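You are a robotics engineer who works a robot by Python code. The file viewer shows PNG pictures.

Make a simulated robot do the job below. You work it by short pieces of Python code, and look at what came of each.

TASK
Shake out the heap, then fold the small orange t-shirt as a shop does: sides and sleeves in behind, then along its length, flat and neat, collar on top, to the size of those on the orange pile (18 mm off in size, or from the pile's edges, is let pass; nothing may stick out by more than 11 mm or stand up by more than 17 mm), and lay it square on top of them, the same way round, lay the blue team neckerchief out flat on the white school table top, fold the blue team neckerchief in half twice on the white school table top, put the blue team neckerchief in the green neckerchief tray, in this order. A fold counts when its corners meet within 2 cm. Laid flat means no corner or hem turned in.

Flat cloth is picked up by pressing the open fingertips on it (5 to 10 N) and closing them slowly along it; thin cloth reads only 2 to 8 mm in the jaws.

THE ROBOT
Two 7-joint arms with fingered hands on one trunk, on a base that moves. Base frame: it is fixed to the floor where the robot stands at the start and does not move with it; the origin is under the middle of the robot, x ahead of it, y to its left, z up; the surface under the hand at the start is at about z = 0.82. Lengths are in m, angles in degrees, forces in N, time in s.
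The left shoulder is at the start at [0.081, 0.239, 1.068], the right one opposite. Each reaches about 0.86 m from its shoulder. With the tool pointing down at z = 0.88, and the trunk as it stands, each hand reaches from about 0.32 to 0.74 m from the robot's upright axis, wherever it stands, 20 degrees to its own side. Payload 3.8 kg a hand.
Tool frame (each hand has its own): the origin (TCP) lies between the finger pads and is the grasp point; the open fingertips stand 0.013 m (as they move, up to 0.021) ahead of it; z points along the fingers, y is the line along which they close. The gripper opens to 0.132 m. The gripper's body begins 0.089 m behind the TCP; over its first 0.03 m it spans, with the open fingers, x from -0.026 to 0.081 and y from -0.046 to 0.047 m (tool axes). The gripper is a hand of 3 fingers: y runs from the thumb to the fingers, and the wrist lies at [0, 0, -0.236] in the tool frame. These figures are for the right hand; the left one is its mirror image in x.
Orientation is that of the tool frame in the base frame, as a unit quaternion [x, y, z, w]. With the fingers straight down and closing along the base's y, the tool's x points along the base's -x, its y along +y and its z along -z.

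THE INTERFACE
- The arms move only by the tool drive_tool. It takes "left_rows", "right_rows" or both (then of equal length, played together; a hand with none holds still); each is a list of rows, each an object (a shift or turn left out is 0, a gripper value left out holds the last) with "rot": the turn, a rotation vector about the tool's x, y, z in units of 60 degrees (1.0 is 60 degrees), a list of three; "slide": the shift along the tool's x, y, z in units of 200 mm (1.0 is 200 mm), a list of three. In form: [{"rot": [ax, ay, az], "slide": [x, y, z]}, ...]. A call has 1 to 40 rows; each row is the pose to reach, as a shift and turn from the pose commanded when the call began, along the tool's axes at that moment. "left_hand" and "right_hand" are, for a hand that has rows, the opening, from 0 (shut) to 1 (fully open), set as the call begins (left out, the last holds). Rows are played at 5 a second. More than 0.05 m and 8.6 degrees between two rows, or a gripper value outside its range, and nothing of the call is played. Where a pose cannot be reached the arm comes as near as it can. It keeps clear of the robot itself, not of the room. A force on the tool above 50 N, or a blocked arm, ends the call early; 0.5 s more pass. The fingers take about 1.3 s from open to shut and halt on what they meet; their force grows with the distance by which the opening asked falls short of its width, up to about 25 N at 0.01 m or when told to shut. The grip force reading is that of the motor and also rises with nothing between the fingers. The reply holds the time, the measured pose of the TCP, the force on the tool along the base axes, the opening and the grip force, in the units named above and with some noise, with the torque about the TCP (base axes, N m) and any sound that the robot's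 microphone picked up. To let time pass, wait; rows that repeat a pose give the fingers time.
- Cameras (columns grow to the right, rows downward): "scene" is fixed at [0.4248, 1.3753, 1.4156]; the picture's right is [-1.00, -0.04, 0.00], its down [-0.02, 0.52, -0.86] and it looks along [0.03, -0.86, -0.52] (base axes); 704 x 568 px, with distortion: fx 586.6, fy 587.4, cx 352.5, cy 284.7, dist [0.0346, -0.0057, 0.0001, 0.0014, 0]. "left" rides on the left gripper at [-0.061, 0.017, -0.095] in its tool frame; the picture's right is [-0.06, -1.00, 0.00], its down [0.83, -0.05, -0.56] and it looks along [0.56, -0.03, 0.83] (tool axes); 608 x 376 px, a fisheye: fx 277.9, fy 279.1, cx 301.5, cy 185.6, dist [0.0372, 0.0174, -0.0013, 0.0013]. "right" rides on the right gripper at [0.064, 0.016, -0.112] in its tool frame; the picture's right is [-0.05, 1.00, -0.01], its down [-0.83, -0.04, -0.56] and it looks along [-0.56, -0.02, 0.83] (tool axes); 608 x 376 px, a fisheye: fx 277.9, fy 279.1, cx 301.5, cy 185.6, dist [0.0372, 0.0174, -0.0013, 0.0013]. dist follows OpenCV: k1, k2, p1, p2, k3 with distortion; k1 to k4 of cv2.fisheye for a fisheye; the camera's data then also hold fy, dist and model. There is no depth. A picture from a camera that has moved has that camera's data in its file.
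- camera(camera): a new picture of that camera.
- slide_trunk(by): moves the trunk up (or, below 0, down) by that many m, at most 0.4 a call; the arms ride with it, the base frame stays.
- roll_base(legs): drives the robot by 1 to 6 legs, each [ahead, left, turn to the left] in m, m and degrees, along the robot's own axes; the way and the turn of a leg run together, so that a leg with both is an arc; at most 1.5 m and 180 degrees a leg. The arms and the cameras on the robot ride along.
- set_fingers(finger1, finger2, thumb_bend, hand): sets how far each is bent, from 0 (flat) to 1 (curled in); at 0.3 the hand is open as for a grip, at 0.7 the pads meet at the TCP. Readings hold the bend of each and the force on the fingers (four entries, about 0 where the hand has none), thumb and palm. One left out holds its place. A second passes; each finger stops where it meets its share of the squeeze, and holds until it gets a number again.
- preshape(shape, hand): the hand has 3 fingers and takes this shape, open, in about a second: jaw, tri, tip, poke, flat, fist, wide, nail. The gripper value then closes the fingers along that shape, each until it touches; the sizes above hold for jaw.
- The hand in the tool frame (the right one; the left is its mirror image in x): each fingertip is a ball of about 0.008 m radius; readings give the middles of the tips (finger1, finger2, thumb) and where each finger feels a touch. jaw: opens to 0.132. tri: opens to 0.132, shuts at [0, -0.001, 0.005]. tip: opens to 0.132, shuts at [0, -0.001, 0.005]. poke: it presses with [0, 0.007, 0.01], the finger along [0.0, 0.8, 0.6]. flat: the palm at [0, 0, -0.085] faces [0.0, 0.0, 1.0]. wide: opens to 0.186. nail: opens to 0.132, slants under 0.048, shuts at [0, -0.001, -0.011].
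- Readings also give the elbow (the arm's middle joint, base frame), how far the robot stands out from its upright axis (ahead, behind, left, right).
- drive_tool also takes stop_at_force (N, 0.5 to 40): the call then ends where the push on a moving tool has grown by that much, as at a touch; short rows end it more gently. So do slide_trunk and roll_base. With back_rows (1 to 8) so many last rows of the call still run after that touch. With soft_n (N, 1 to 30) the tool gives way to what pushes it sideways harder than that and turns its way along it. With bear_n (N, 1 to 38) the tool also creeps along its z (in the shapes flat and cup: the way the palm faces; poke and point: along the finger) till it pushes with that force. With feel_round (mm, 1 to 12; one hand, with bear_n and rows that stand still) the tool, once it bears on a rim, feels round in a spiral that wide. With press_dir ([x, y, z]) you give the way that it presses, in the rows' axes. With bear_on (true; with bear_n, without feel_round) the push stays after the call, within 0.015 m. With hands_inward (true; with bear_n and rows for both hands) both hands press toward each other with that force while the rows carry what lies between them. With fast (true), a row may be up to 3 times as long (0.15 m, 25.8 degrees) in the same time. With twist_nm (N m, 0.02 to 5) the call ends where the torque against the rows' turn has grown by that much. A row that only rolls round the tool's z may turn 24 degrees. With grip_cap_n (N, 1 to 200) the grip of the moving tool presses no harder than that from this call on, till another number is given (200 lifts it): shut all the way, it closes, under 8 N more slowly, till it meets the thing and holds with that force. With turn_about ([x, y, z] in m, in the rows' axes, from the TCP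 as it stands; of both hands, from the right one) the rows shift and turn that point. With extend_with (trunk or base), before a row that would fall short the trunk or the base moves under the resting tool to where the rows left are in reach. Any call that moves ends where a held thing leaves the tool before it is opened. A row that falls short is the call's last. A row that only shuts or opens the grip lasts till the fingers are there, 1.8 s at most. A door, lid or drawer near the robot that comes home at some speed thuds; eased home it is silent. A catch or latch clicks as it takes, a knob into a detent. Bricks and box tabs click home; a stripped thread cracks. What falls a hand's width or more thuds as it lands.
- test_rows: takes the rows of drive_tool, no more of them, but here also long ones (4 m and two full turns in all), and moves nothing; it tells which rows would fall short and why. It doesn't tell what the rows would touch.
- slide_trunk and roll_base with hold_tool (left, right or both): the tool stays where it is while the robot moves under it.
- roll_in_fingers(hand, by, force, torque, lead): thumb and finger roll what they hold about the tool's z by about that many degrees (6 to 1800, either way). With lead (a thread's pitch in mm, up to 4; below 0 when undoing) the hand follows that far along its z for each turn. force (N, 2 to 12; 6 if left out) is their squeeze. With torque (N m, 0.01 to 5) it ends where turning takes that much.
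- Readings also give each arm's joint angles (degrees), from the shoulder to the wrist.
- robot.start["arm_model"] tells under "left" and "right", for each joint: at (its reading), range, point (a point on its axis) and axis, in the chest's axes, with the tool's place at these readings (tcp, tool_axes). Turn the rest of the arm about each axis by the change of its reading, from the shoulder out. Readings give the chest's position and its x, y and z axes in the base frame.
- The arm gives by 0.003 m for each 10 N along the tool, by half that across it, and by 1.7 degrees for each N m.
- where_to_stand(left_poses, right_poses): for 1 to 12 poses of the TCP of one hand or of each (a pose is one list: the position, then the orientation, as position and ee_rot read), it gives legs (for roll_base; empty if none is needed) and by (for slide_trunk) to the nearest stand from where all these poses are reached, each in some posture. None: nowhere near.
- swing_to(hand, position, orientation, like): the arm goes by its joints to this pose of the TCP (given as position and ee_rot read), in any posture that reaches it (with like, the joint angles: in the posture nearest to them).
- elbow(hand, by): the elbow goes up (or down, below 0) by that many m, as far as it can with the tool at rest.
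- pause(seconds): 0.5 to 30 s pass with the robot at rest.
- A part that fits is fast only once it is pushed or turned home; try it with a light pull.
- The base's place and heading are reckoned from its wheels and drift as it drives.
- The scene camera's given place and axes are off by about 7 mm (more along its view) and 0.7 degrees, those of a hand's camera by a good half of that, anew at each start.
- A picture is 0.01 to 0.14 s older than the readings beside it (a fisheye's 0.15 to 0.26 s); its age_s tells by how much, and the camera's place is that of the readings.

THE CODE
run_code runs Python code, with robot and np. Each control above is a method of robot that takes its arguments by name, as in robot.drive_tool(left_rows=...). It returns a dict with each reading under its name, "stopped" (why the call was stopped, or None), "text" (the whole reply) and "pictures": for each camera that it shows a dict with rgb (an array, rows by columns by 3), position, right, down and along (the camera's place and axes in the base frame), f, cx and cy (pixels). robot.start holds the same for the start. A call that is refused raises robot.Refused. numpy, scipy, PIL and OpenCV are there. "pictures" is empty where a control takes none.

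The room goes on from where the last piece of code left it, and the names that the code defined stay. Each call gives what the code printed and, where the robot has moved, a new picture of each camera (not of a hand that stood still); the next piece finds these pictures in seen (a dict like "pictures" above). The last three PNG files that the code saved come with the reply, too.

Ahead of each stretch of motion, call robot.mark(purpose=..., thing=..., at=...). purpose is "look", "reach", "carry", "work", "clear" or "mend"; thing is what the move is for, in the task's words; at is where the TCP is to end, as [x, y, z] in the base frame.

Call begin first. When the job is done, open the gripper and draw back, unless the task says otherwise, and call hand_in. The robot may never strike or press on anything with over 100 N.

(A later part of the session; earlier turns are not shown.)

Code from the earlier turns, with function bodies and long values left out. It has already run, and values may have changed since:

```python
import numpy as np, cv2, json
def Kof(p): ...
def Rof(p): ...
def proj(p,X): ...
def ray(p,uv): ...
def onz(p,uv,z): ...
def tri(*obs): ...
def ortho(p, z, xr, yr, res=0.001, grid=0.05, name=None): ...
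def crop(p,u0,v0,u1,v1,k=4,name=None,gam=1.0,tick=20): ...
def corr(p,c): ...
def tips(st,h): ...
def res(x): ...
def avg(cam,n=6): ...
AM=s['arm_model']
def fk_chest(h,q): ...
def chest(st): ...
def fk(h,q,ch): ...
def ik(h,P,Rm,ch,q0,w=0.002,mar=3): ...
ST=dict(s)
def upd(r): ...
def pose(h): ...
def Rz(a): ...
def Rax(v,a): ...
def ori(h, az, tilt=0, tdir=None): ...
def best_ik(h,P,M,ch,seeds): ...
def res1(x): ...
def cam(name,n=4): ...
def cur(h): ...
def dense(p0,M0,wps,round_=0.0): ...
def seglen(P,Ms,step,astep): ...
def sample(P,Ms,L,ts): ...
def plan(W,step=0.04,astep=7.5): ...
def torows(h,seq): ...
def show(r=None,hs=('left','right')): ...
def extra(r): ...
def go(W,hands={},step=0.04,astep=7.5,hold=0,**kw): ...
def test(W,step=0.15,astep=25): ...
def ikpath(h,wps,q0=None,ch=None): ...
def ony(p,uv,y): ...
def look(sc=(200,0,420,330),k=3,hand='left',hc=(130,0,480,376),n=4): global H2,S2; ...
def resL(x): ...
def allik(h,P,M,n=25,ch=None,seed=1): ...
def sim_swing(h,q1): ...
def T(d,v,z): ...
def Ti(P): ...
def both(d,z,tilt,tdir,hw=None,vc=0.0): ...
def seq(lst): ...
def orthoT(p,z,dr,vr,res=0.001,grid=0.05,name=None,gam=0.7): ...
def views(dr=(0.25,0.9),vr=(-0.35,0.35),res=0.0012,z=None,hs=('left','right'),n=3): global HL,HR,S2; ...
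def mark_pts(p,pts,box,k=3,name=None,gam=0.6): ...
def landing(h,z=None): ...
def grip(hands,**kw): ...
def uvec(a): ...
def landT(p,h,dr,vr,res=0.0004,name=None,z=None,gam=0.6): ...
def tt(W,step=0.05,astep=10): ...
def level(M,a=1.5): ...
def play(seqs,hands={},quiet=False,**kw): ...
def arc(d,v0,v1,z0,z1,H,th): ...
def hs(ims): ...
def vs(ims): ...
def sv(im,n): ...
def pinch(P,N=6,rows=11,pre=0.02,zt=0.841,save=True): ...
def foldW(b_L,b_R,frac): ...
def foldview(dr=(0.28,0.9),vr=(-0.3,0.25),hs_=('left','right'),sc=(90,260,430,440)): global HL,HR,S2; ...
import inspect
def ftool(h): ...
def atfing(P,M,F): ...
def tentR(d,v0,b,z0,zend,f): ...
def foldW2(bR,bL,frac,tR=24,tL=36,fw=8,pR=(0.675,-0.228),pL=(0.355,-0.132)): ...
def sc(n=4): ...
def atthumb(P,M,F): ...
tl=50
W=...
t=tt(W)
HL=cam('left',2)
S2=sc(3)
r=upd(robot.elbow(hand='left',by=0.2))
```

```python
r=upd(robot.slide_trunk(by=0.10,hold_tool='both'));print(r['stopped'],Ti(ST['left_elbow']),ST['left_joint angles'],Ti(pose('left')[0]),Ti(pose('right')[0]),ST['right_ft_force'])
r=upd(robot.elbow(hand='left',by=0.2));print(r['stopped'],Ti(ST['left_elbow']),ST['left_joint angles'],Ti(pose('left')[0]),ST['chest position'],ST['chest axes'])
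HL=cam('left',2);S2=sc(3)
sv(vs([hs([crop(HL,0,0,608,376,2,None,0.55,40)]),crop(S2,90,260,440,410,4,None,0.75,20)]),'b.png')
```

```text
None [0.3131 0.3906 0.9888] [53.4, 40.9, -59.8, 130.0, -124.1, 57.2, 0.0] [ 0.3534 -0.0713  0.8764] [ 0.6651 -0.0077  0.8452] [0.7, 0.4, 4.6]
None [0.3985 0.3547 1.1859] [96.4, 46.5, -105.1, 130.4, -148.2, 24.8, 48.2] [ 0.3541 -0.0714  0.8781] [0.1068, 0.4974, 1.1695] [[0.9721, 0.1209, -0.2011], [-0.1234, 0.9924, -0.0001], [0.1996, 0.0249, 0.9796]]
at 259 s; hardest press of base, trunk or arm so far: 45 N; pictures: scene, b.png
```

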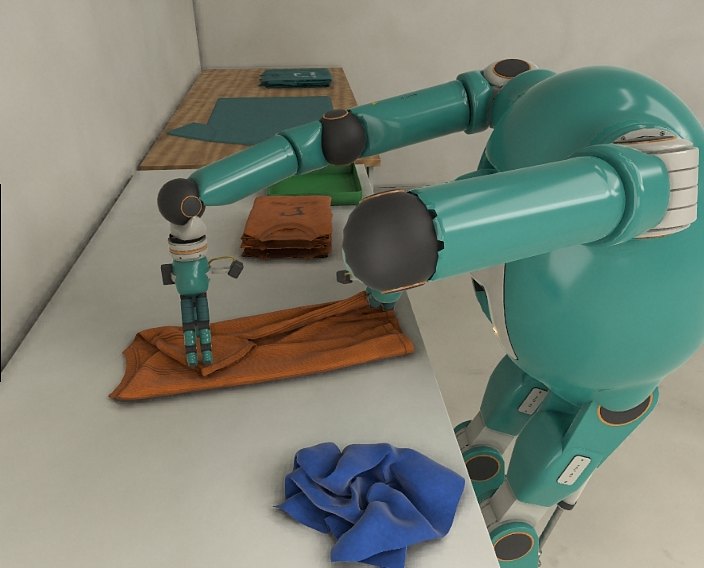

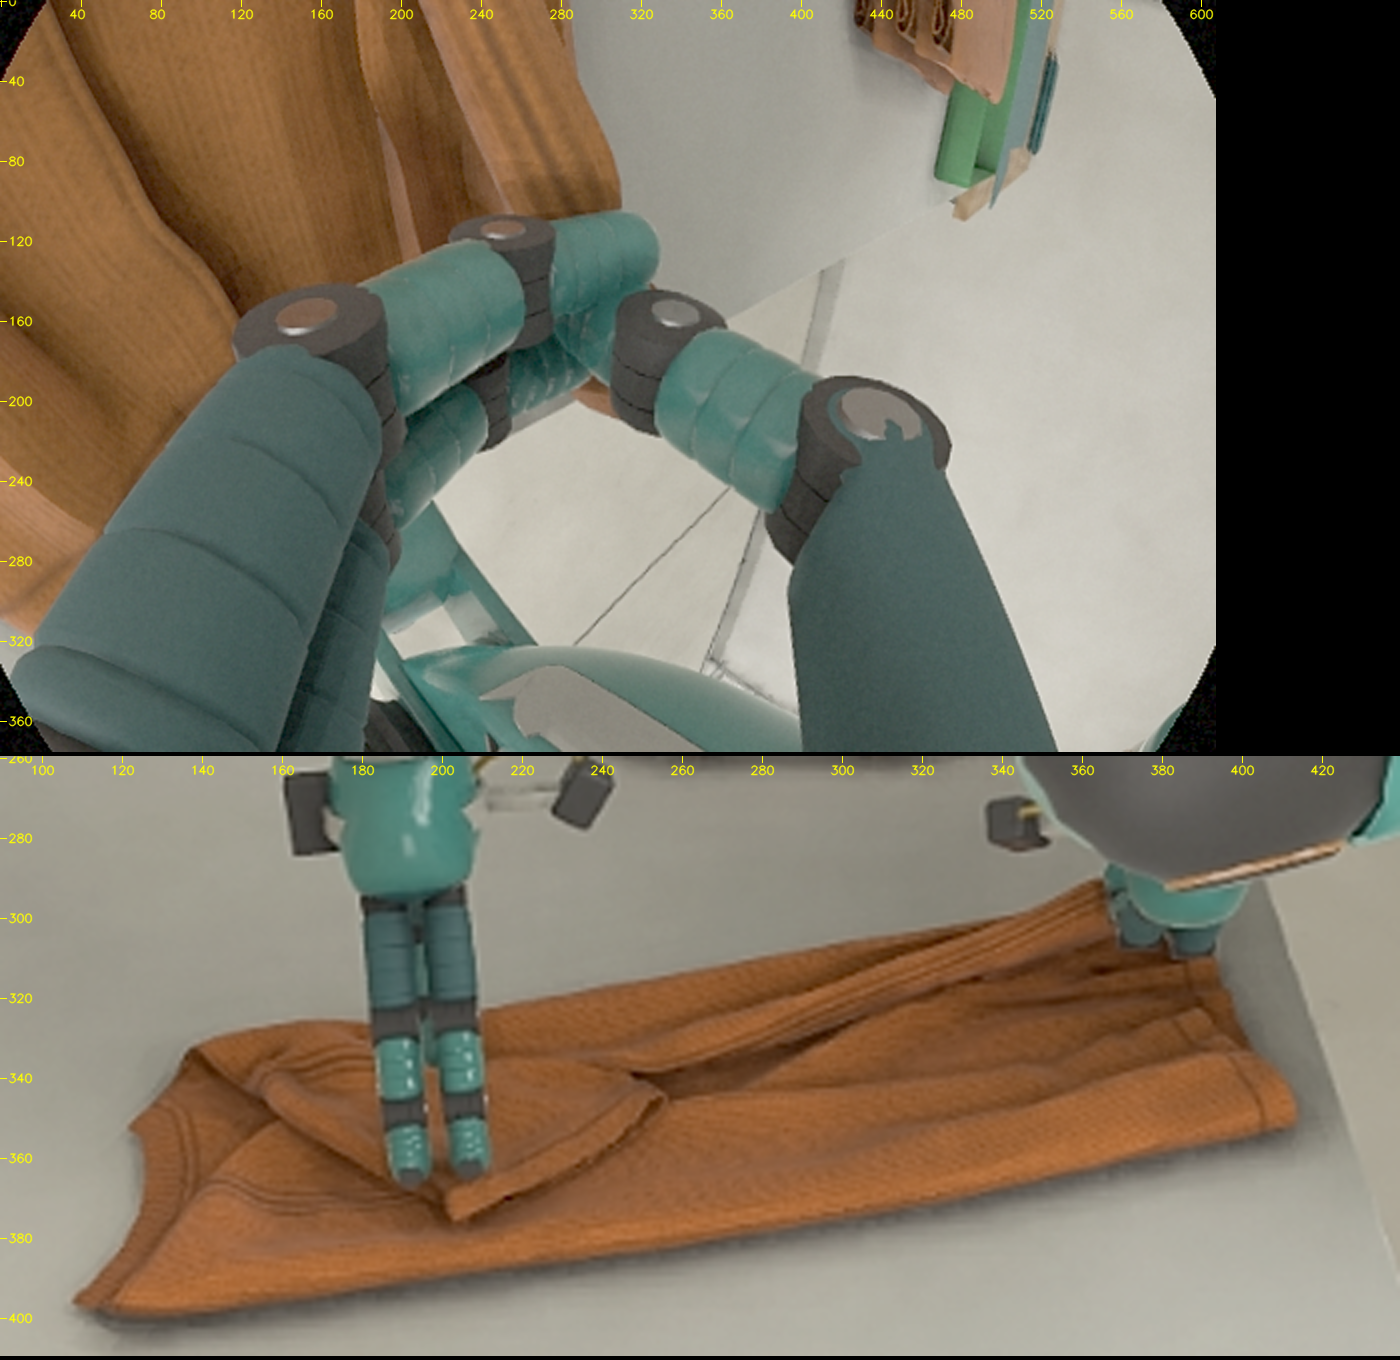

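```python
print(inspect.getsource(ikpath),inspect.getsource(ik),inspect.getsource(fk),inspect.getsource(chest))
W={'left':[(T(0.353,-0.058,0.866),ori('left',190,36,-80)),(T(0.352,-0.046,0.853),ori('left',190,26,-80))]}
print(tt(W))
```

```text
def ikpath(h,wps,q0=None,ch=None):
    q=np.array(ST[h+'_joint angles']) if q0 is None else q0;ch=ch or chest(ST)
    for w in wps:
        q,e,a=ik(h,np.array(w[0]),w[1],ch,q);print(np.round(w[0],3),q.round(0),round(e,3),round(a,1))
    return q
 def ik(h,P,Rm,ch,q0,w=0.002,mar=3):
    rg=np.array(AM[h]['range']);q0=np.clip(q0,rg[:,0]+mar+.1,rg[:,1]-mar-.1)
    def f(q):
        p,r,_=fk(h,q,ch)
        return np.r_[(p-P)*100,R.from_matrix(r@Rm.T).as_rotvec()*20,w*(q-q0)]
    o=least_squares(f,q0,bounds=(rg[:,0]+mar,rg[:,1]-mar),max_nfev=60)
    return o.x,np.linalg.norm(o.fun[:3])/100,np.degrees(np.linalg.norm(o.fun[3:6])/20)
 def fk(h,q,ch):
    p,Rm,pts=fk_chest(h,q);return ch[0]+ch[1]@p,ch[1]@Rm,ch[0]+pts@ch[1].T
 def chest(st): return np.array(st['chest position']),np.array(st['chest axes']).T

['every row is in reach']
at 259 s; hardest press of base, trunk or arm so far: 45 N; pictures: scene
```

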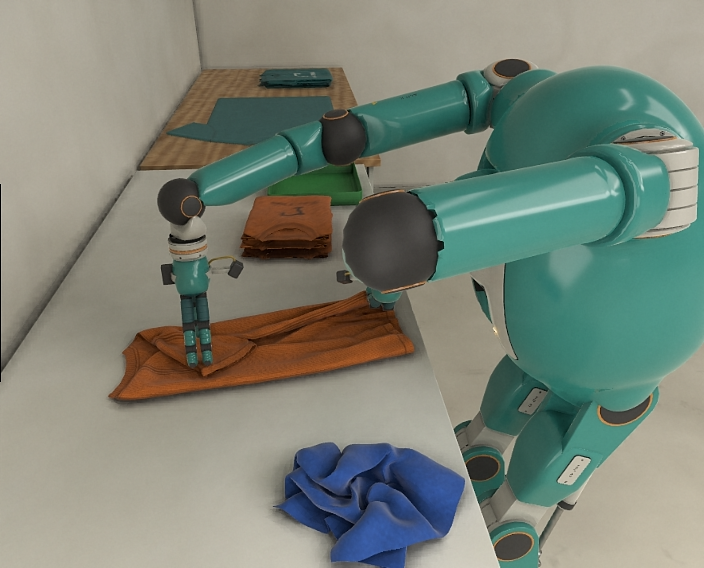

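```python
def chk(W,ch=None,verbose=True):
    q=plan(W,0.04,10);ok=True
    for h,seq_ in q.items():
        qq=np.array(ST[h+'_joint angles'],float);c=ch or chest(ST);rg=np.array(AM[h]['range']);Q=[];E=[];Z=[]
        for p,M in seq_:
            qq,e,a=ik(h,np.array(p),M,c,qq);Q.append(qq);E.append(max(e*1000,a));Z.append(fk(h,qq,c)[2][3][2])
        Q=np.array(Q);mar=np.minimum(Q-rg[:,0],rg[:,1]-Q).min(0)
        bad=max(E)>2 or Q[:,3].max()>138 or min(Z)<0.99
        if verbose or bad: print(h,'BAD' if bad else 'ok','margins',mar.round(0),'q4max %.0f'%Q[:,3].max(),'|q6|min %.0f'%np.abs(Q[:,5]).min(),'elbow zmin %.3f'%min(Z),'err %.1f'%max(E),'end',Q[-1].round(0))
        ok&=not bad
    t=tt(W)
    if 'every' not in t[0]: print(t);ok=False
    return ok
if chk(W):
    robot.mark(purpose='work',thing='small orange t-shirt',at=list(map(float,W['left'][-1][0])))
    r=go(W,step=0.012,astep=6)
HL=cam('left',2);S2=sc(3);print(Ti(ST['left_elbow']))
orthoT(S2,0.829,(0.28,0.86),(-0.2,0.2),0.0007,0.02,name='a.png')
sv(vs([hs([crop(HL,0,0,608,376,2,None,0.55,40)]),crop(S2,90,260,440,410,4,None,0.75,20)]),'b.png')
```

```text
left ok margins [ 57.  59.  32.  14.  27.  86. 124.] q4max 130 |q6|min 27 elbow zmin 1.224 err 0.0 end [ 113.   36. -115.  127. -124.   29.   45.]
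  > left joints allow a turn about the tool's z of: [260.0, -190.0]
  > hardest press of base, trunk or arm so far: 45 N
  > stops so far: 1
left [0.4082 0.4903 0.8526] z [ 0.08 -0.44 -0.9 ] y [-0.16  0.88 -0.44] w 0.0 gf 20.3 F [0.0, -0.6, 0.0] q [111.0, 37.7, -112.8, 127.7, -123.6, 31.6, 42.5]
[0.4112 0.2868 1.2459]
at 260 s; hardest press of base, trunk or arm so far: 45 N; pictures: scene, left, a.png, b.png
```

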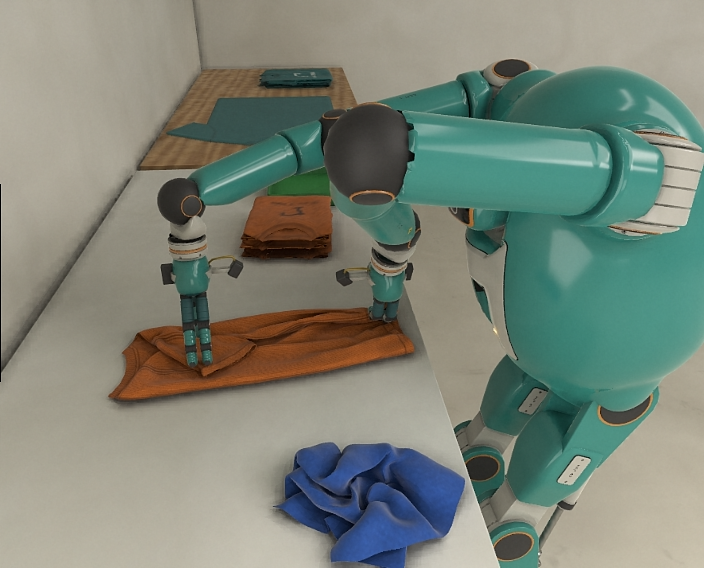

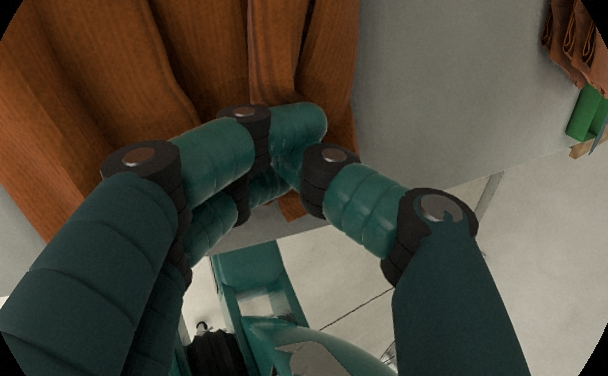

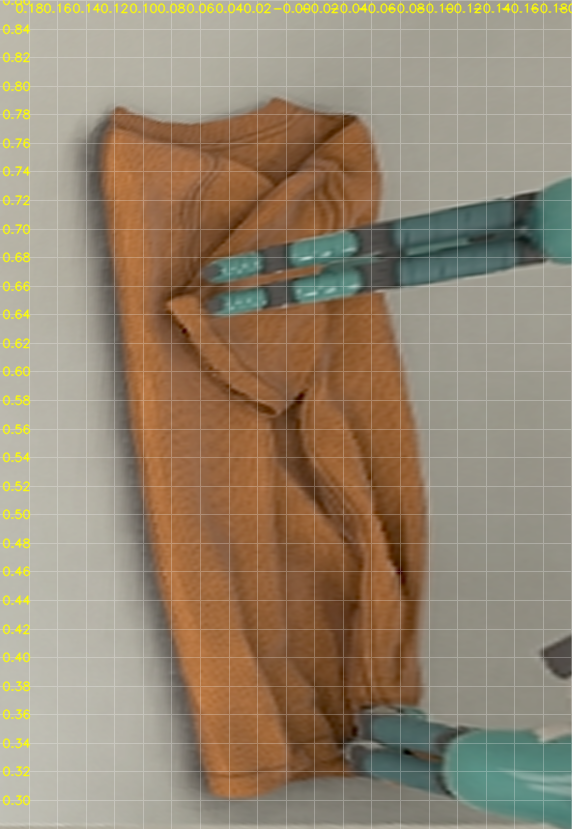

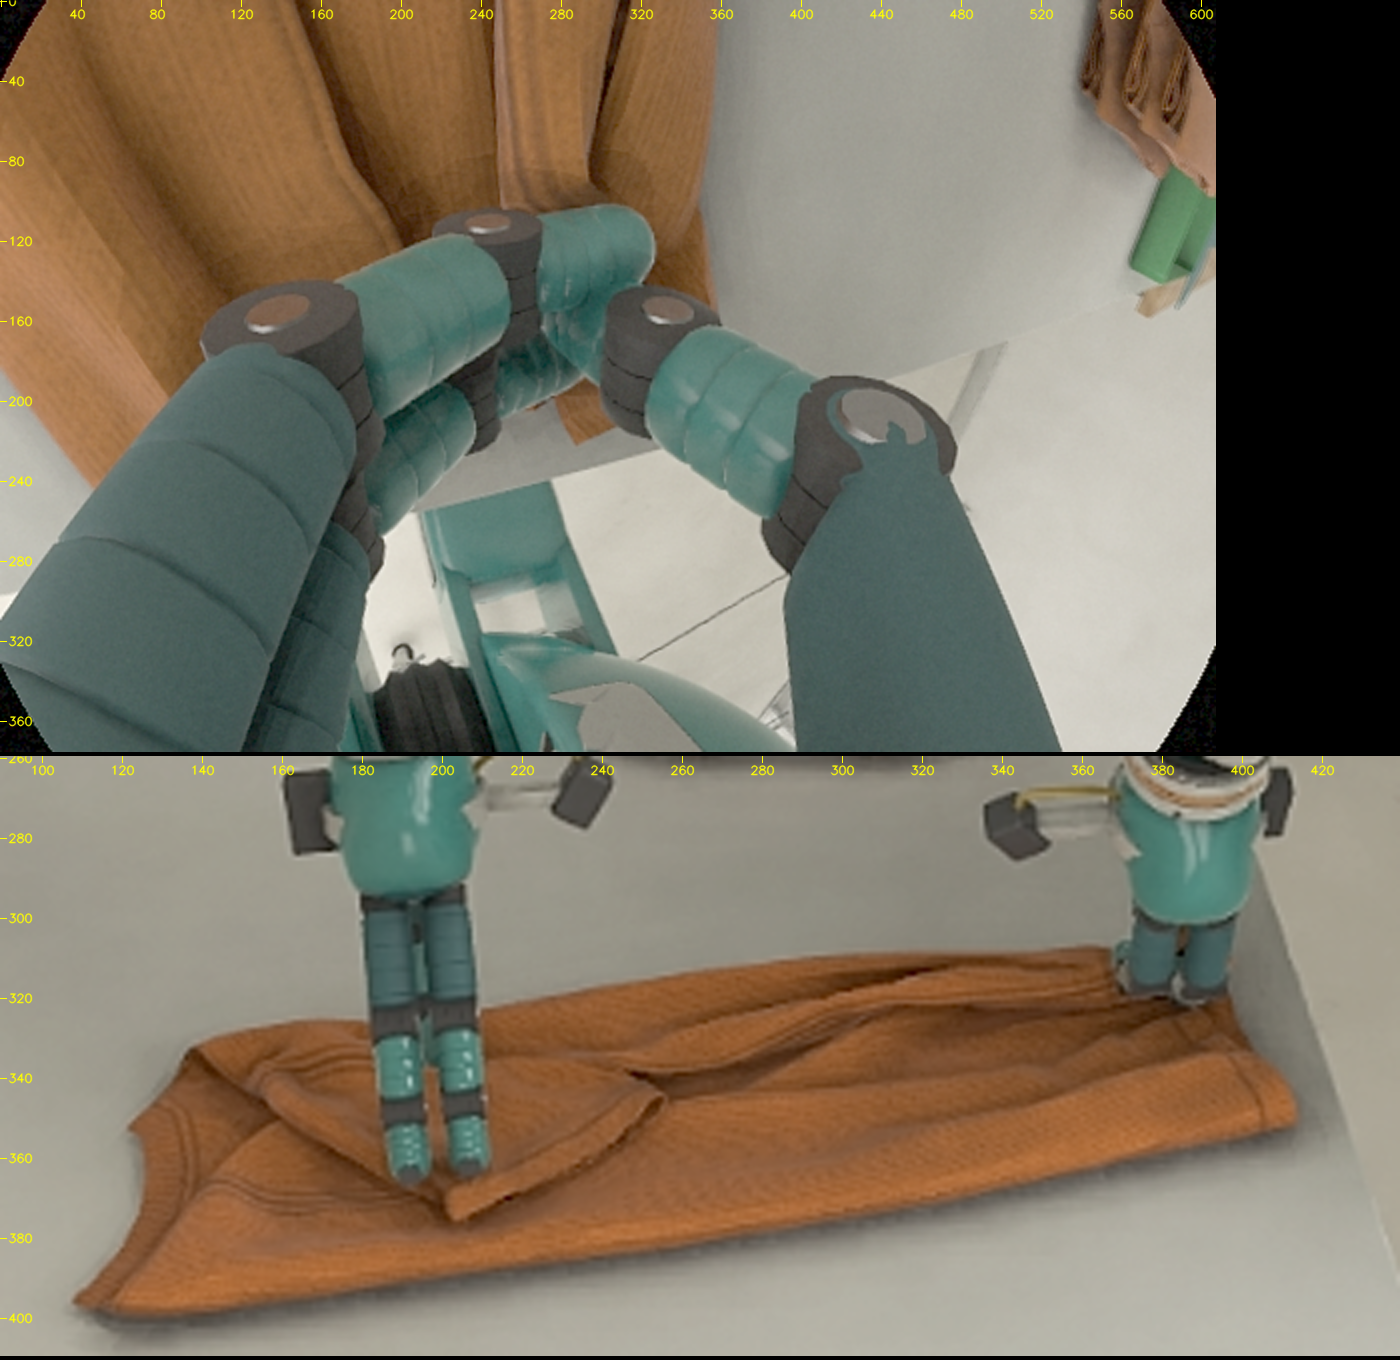

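```python
r=grip({'left':0.022},grip_cap_n=200)
MLa=ori('left',192,12,102)
W={'left':[(T(0.353,-0.046,0.874),ori('left',190,22,-80)),(T(0.385,-0.060,0.885),MLa)]}
if chk(W):
    robot.mark(purpose='work',thing='small orange t-shirt',at=list(map(float,T(0.39,-0.06,0.845))))
    r=go(W,step=0.02,astep=7)
HL=cam('left',3);S2=sc(3)
sv(hs([orthoT(S2,0.832,(0.28,0.66),(-0.2,0.2),0.0008,0.02),landT(HL,'left',(0.26,0.46),(-0.18,0.1),0.0004,z=0.836)]),'a.png')
sv(vs([crop(HL,0,0,608,376,2,None,0.55,40),crop(S2,200,280,440,390,5,None,0.75,20)]),'b.png')
```

```text
> left joints allow a turn about the tool's z of: [260.0, -190.0]
  > hardest press of base, trunk or arm so far: 45 N
  > stops so far: 1
left [0.4081 0.4902 0.8527] z [ 0.08 -0.44 -0.9 ] y [-0.15  0.88 -0.44] w 0.0229 gf 0.0 F [0.1, -0.2, 0.1] q [111.0, 37.6, -112.8, 127.7, -123.6, 31.5, 42.5]
left ok margins [ 48.  38.  36.  20.  62.  47. 140.] q4max 124 |q6|min 36 elbow zmin 1.276 err 0.0 end [ 122.   15. -105.   97.  -70.   68.   12.]
['left hand would fall short: row 4 (row 4: the arm would meet the other arm; short by 0.003 m and 3.0 degrees; the last pose is in reach with the trunk moved by -0.05 m; with extend_with the robot looks for a place from which the rows are in reach)']
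at 261 s; hardest press of base, trunk or arm so far: 45 N; pictures: scene, left, a.png, b.png
```

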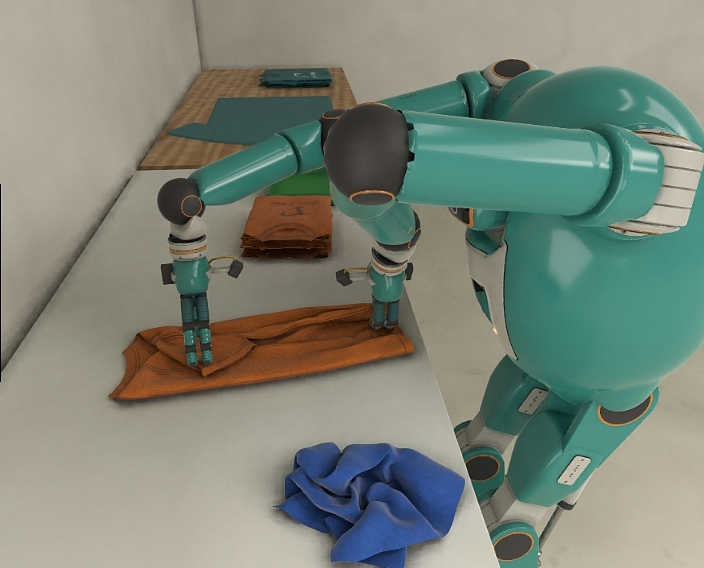

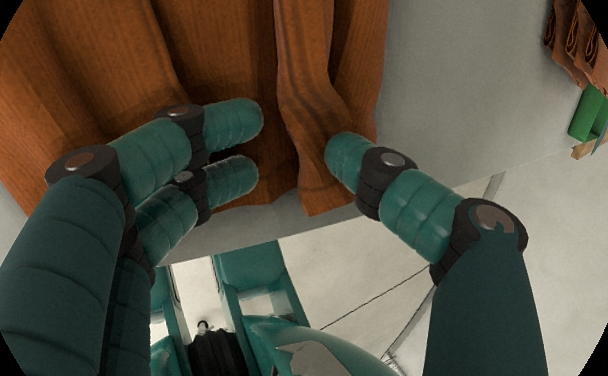

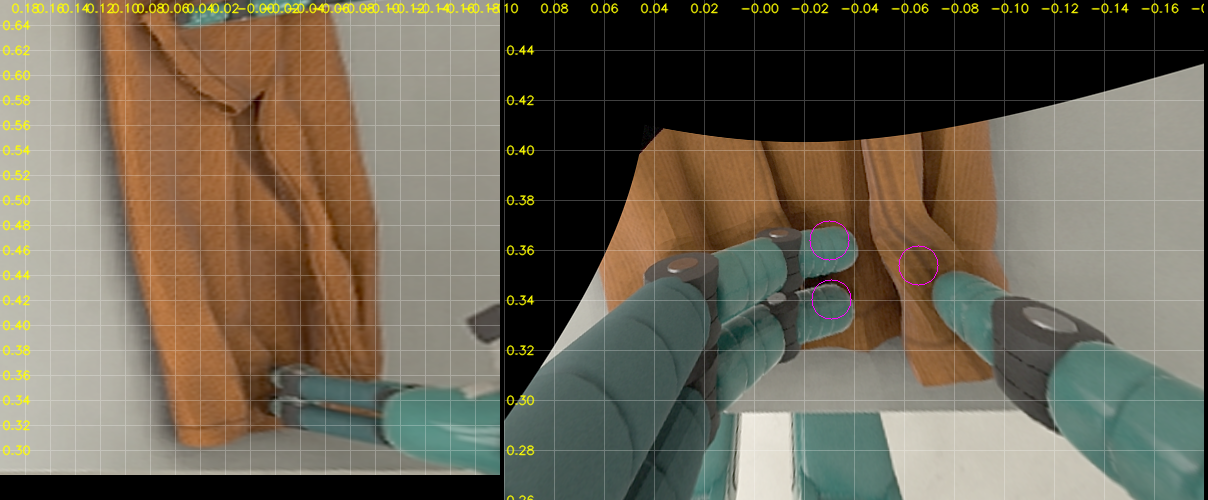

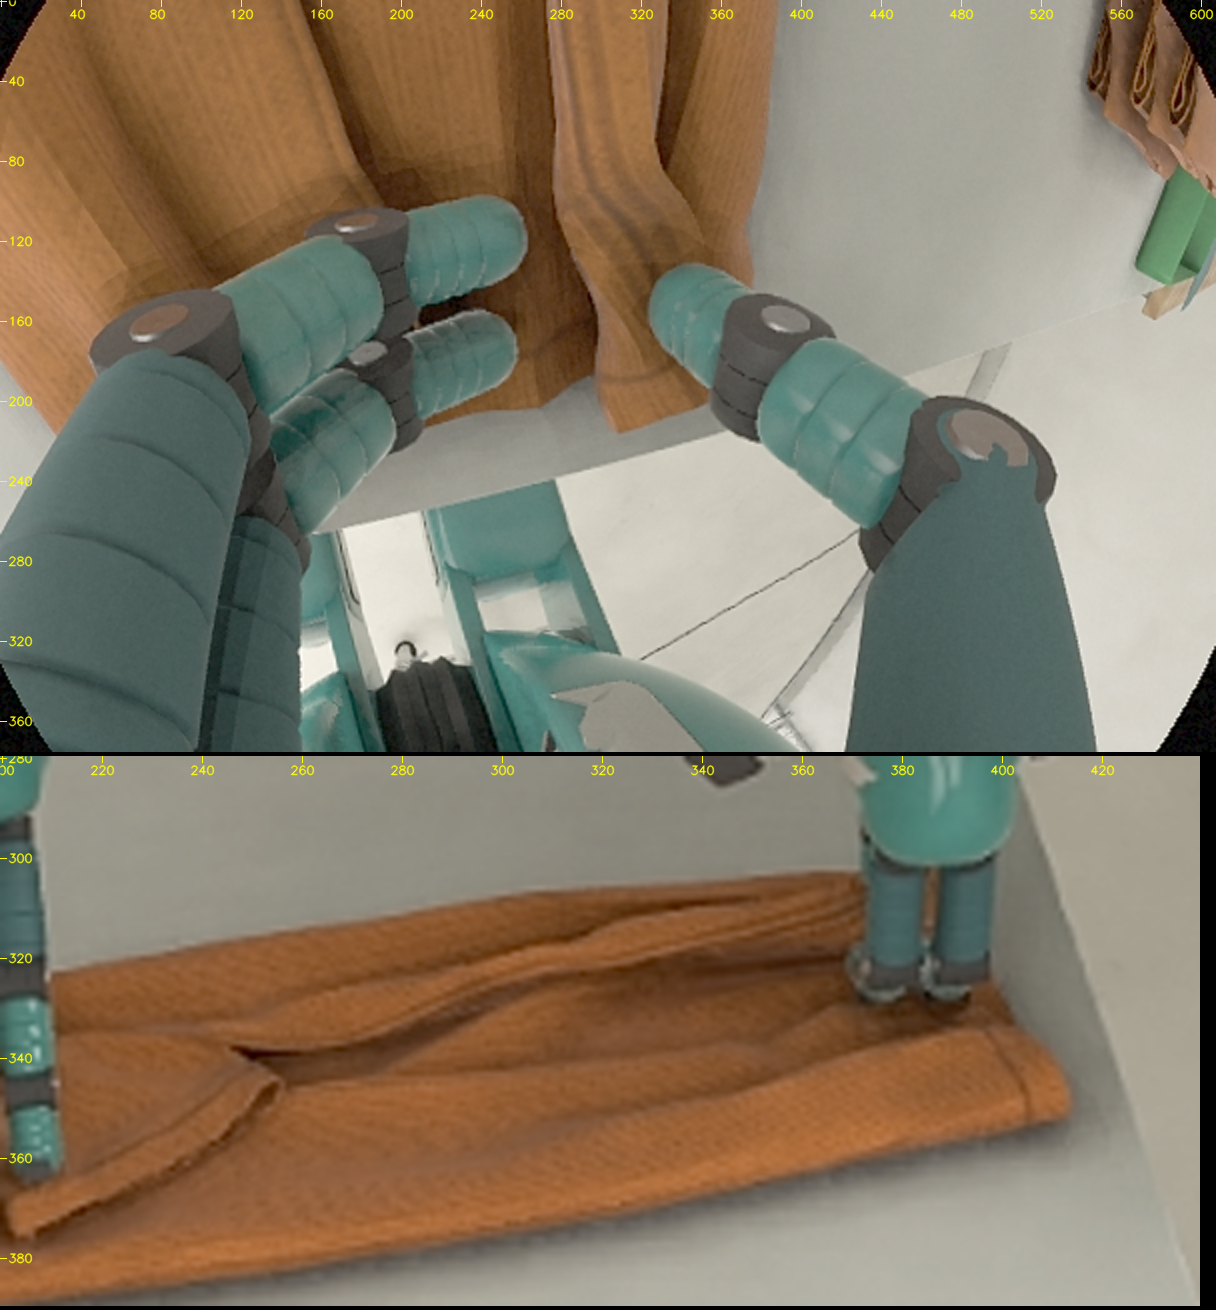

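```python
pr,Mr=pose('right')
W={'right':[(pr+[0,0,0.035],Mr),(T(0.64,-0.09,0.93),ori('right',10,12,10)),(T(0.62,-0.14,0.95),ori('right',10,15,10))],
   'left':[(T(0.353,-0.046,0.874),ori('left',190,22,-80)),(T(0.37,-0.055,0.885),ori('left',191,5,-80)),(T(0.385,-0.072,0.880),MLa)]}
if chk(W):
    robot.mark(purpose='work',thing='small orange t-shirt',at=list(map(float,T(0.39,-0.07,0.845))))
    r=go(W,step=0.03,astep=7,hands={'left':0.008})
HL=cam('left',3);S2=sc(3)
sv(hs([orthoT(S2,0.832,(0.28,0.86),(-0.2,0.2),0.0008,0.02),landT(HL,'left',(0.26,0.46),(-0.18,0.1),0.0004,z=0.836)]),'a.png')
sv(vs([crop(HL,0,0,608,376,2,None,0.55,40),crop(S2,90,280,440,410,4,None,0.75,20)]),'b.png')
```

```text
right ok margins [ 73.  40.  68.  34.  70.  35. 112.] q4max 93 |q6|min 76 elbow zmin 1.148 err 0.0 end [ 96.  53. -78.  93.  81. -76. -31.]
left ok margins [ 47.  35.  34.  17.  52.  48. 134.] q4max 127 |q6|min 32 elbow zmin 1.275 err 0.0 end [ 123.   12. -106.   94.  -68.   67.   11.]
  > left joints allow a turn about the tool's z of: [270.0, -180.0]
  > right joints allow a turn about the tool's z of: [230.0, -110.0]
  > hardest press of base, trunk or arm so far: 45 N
  > stops so far: 1
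  > stopped in row 3 (right hand): the held thing left the tool; the commanded pose is now the measured one
STOPPED: stopped in row 3 (right hand): the held thing left the tool; the commanded pose is now the measured one
right [0.7165 0.5674 0.8786] z [-0.    0.1  -0.99] y [-0.26  0.96  0.1 ] w 0.0851 gf 0.0 F [0.7, 0.5, 0.5] q [95.9, 17.6, -75.8, 38.1, 92.8, -79.4, -58.8]
left [0.4105 0.4917 0.8721] z [ 0.07 -0.38 -0.92] y [-0.16  0.91 -0.39] w 0.0084 gf 24.4 F [0.3, 0.4, -0.1] q [118.5, 35.4, -114.4, 127.1, -113.4, 30.2, 39.8]
at 262 s; hardest press of base, trunk or arm so far: 45 N; pictures: scene, right, left, a.png, b.png
```

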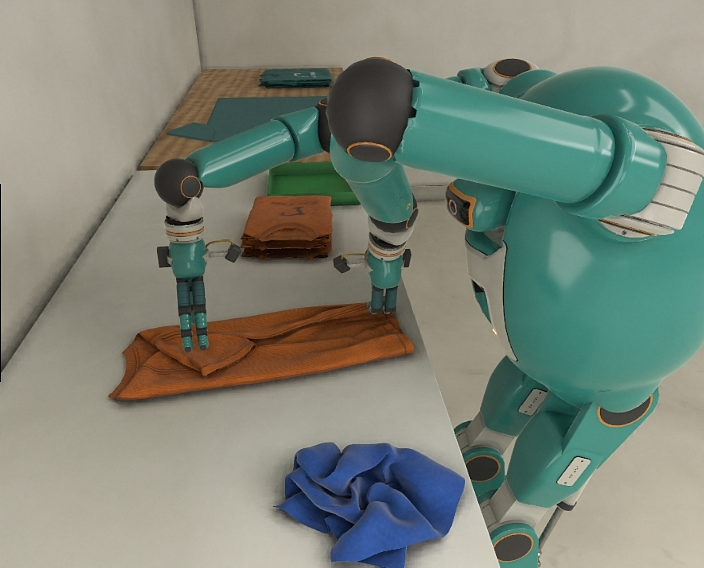

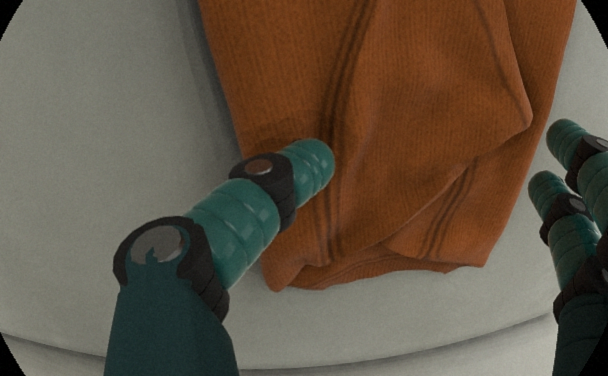

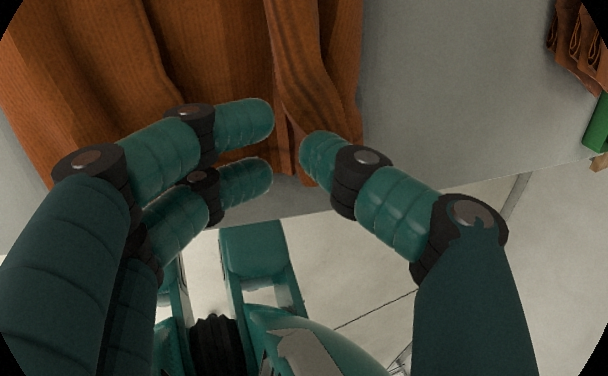

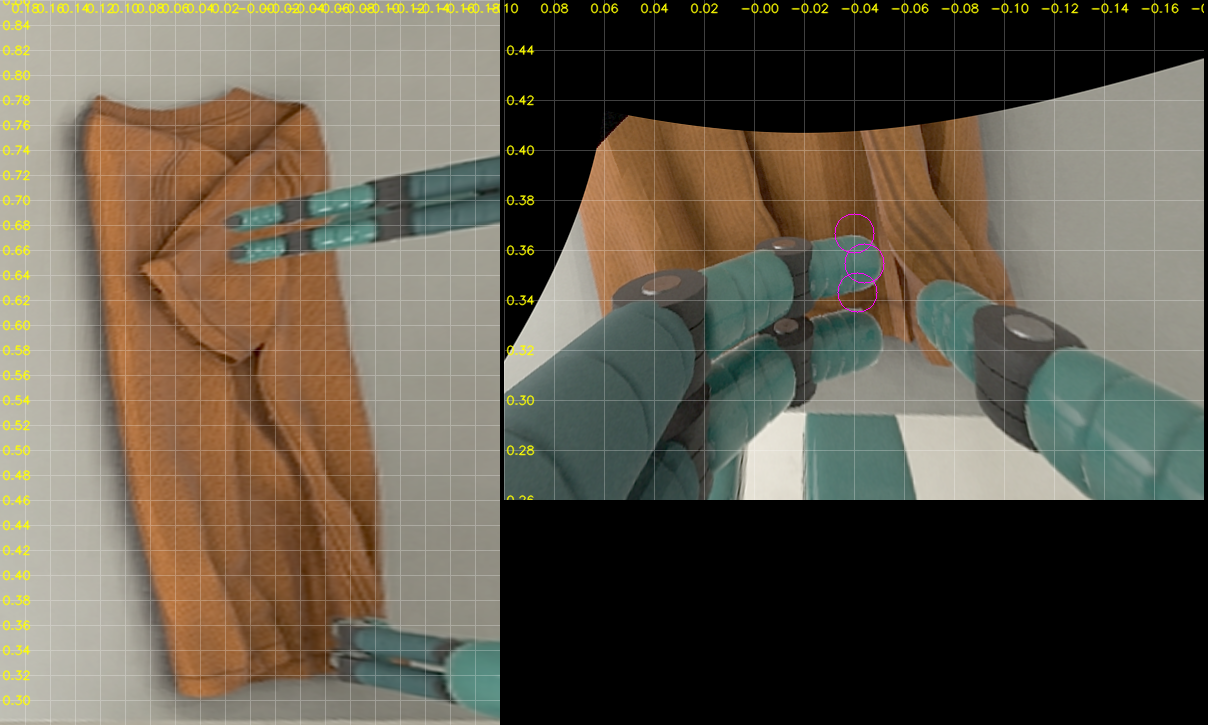

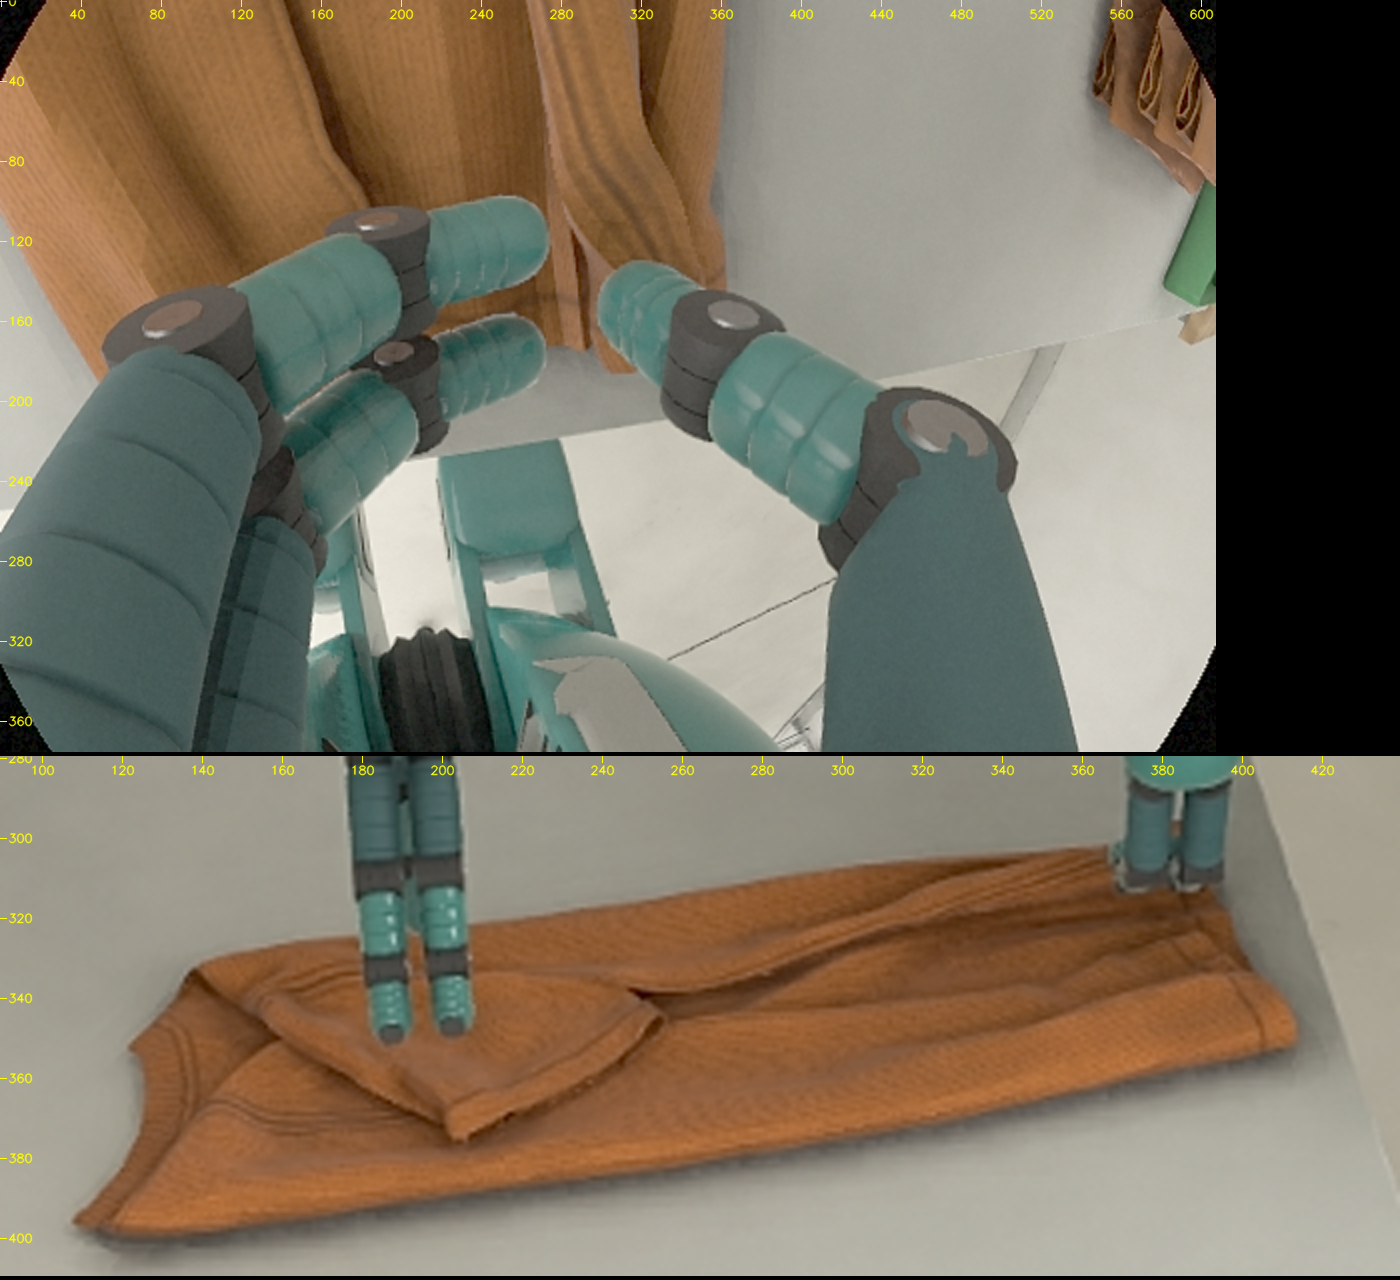

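```python
W={'right':[(T(0.64,-0.09,0.93),ori('right',10,12,10)),(T(0.62,-0.14,0.95),ori('right',10,15,10))],
   'left':[(T(0.375,-0.06,0.883),ori('left',191,5,-80)),(T(0.400,-0.078,0.872),MLa)]}
if chk(W):
    r=go(W,step=0.03,astep=7,hands={'left':0.004,'right':0.04})
FL=ftool('left');print(FL,ST['left_bend'])
HL=cam('left',3);S2=sc(3)
sv(hs([orthoT(S2,0.832,(0.28,0.86),(-0.2,0.2),0.0008,0.02),landT(HL,'left',(0.26,0.48),(-0.18,0.1),0.0004,z=0.838)]),'a.png')
sv(vs([crop(HL,0,0,608,376,2,None,0.55,40),crop(S2,90,280,440,410,4,None,0.75,20)]),'b.png')
```

```text
right ok margins [ 74.  51.  69.  50.  75.  37. 124.] q4max 94 |q6|min 77 elbow zmin 1.162 err 0.0 end [ 95.  54. -77.  94.  81. -77. -31.]
left ok margins [ 47.  33.  34.  21.  65.  48. 141.] q4max 123 |q6|min 34 elbow zmin 1.265 err 0.0 end [ 122.   10. -107.   89.  -67.   67.    8.]
  > left joints allow a turn about the tool's z of: [180.0, -210.0]
  > right joints allow a turn about the tool's z of: [200.0, -140.0]
  > hardest press of base, trunk or arm so far: 45 N
  > stops so far: 1
right [0.6834 0.4249 0.9482] z [ 0.25  0.04 -0.97] y [-0.17  0.99 -0.  ] w 0.0456 gf 2.5 F [-1.1, -0.6, -0.1] q [95.3, 53.7, -77.9, 93.8, 81.4, -76.3, -30.5]
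left [0.4575 0.4596 0.8707] z [-0.04  0.21 -0.98] y [-0.2   0.96  0.21] w 0.0034 gf 0.0 F [0.0, -0.1, 0.6] q [124.6, 8.8, -109.9, 89.3, -64.1, 64.2, 6.4]
[[-0.0114  0.01    0.0054]
 [ 0.012   0.0105  0.0052]
 [-0.0001 -0.0109  0.0046]] [0.69, 0.69, 0.69]
at 264 s; hardest press of base, trunk or arm so far: 45 N; pictures: scene, right, left, a.png, b.png
```

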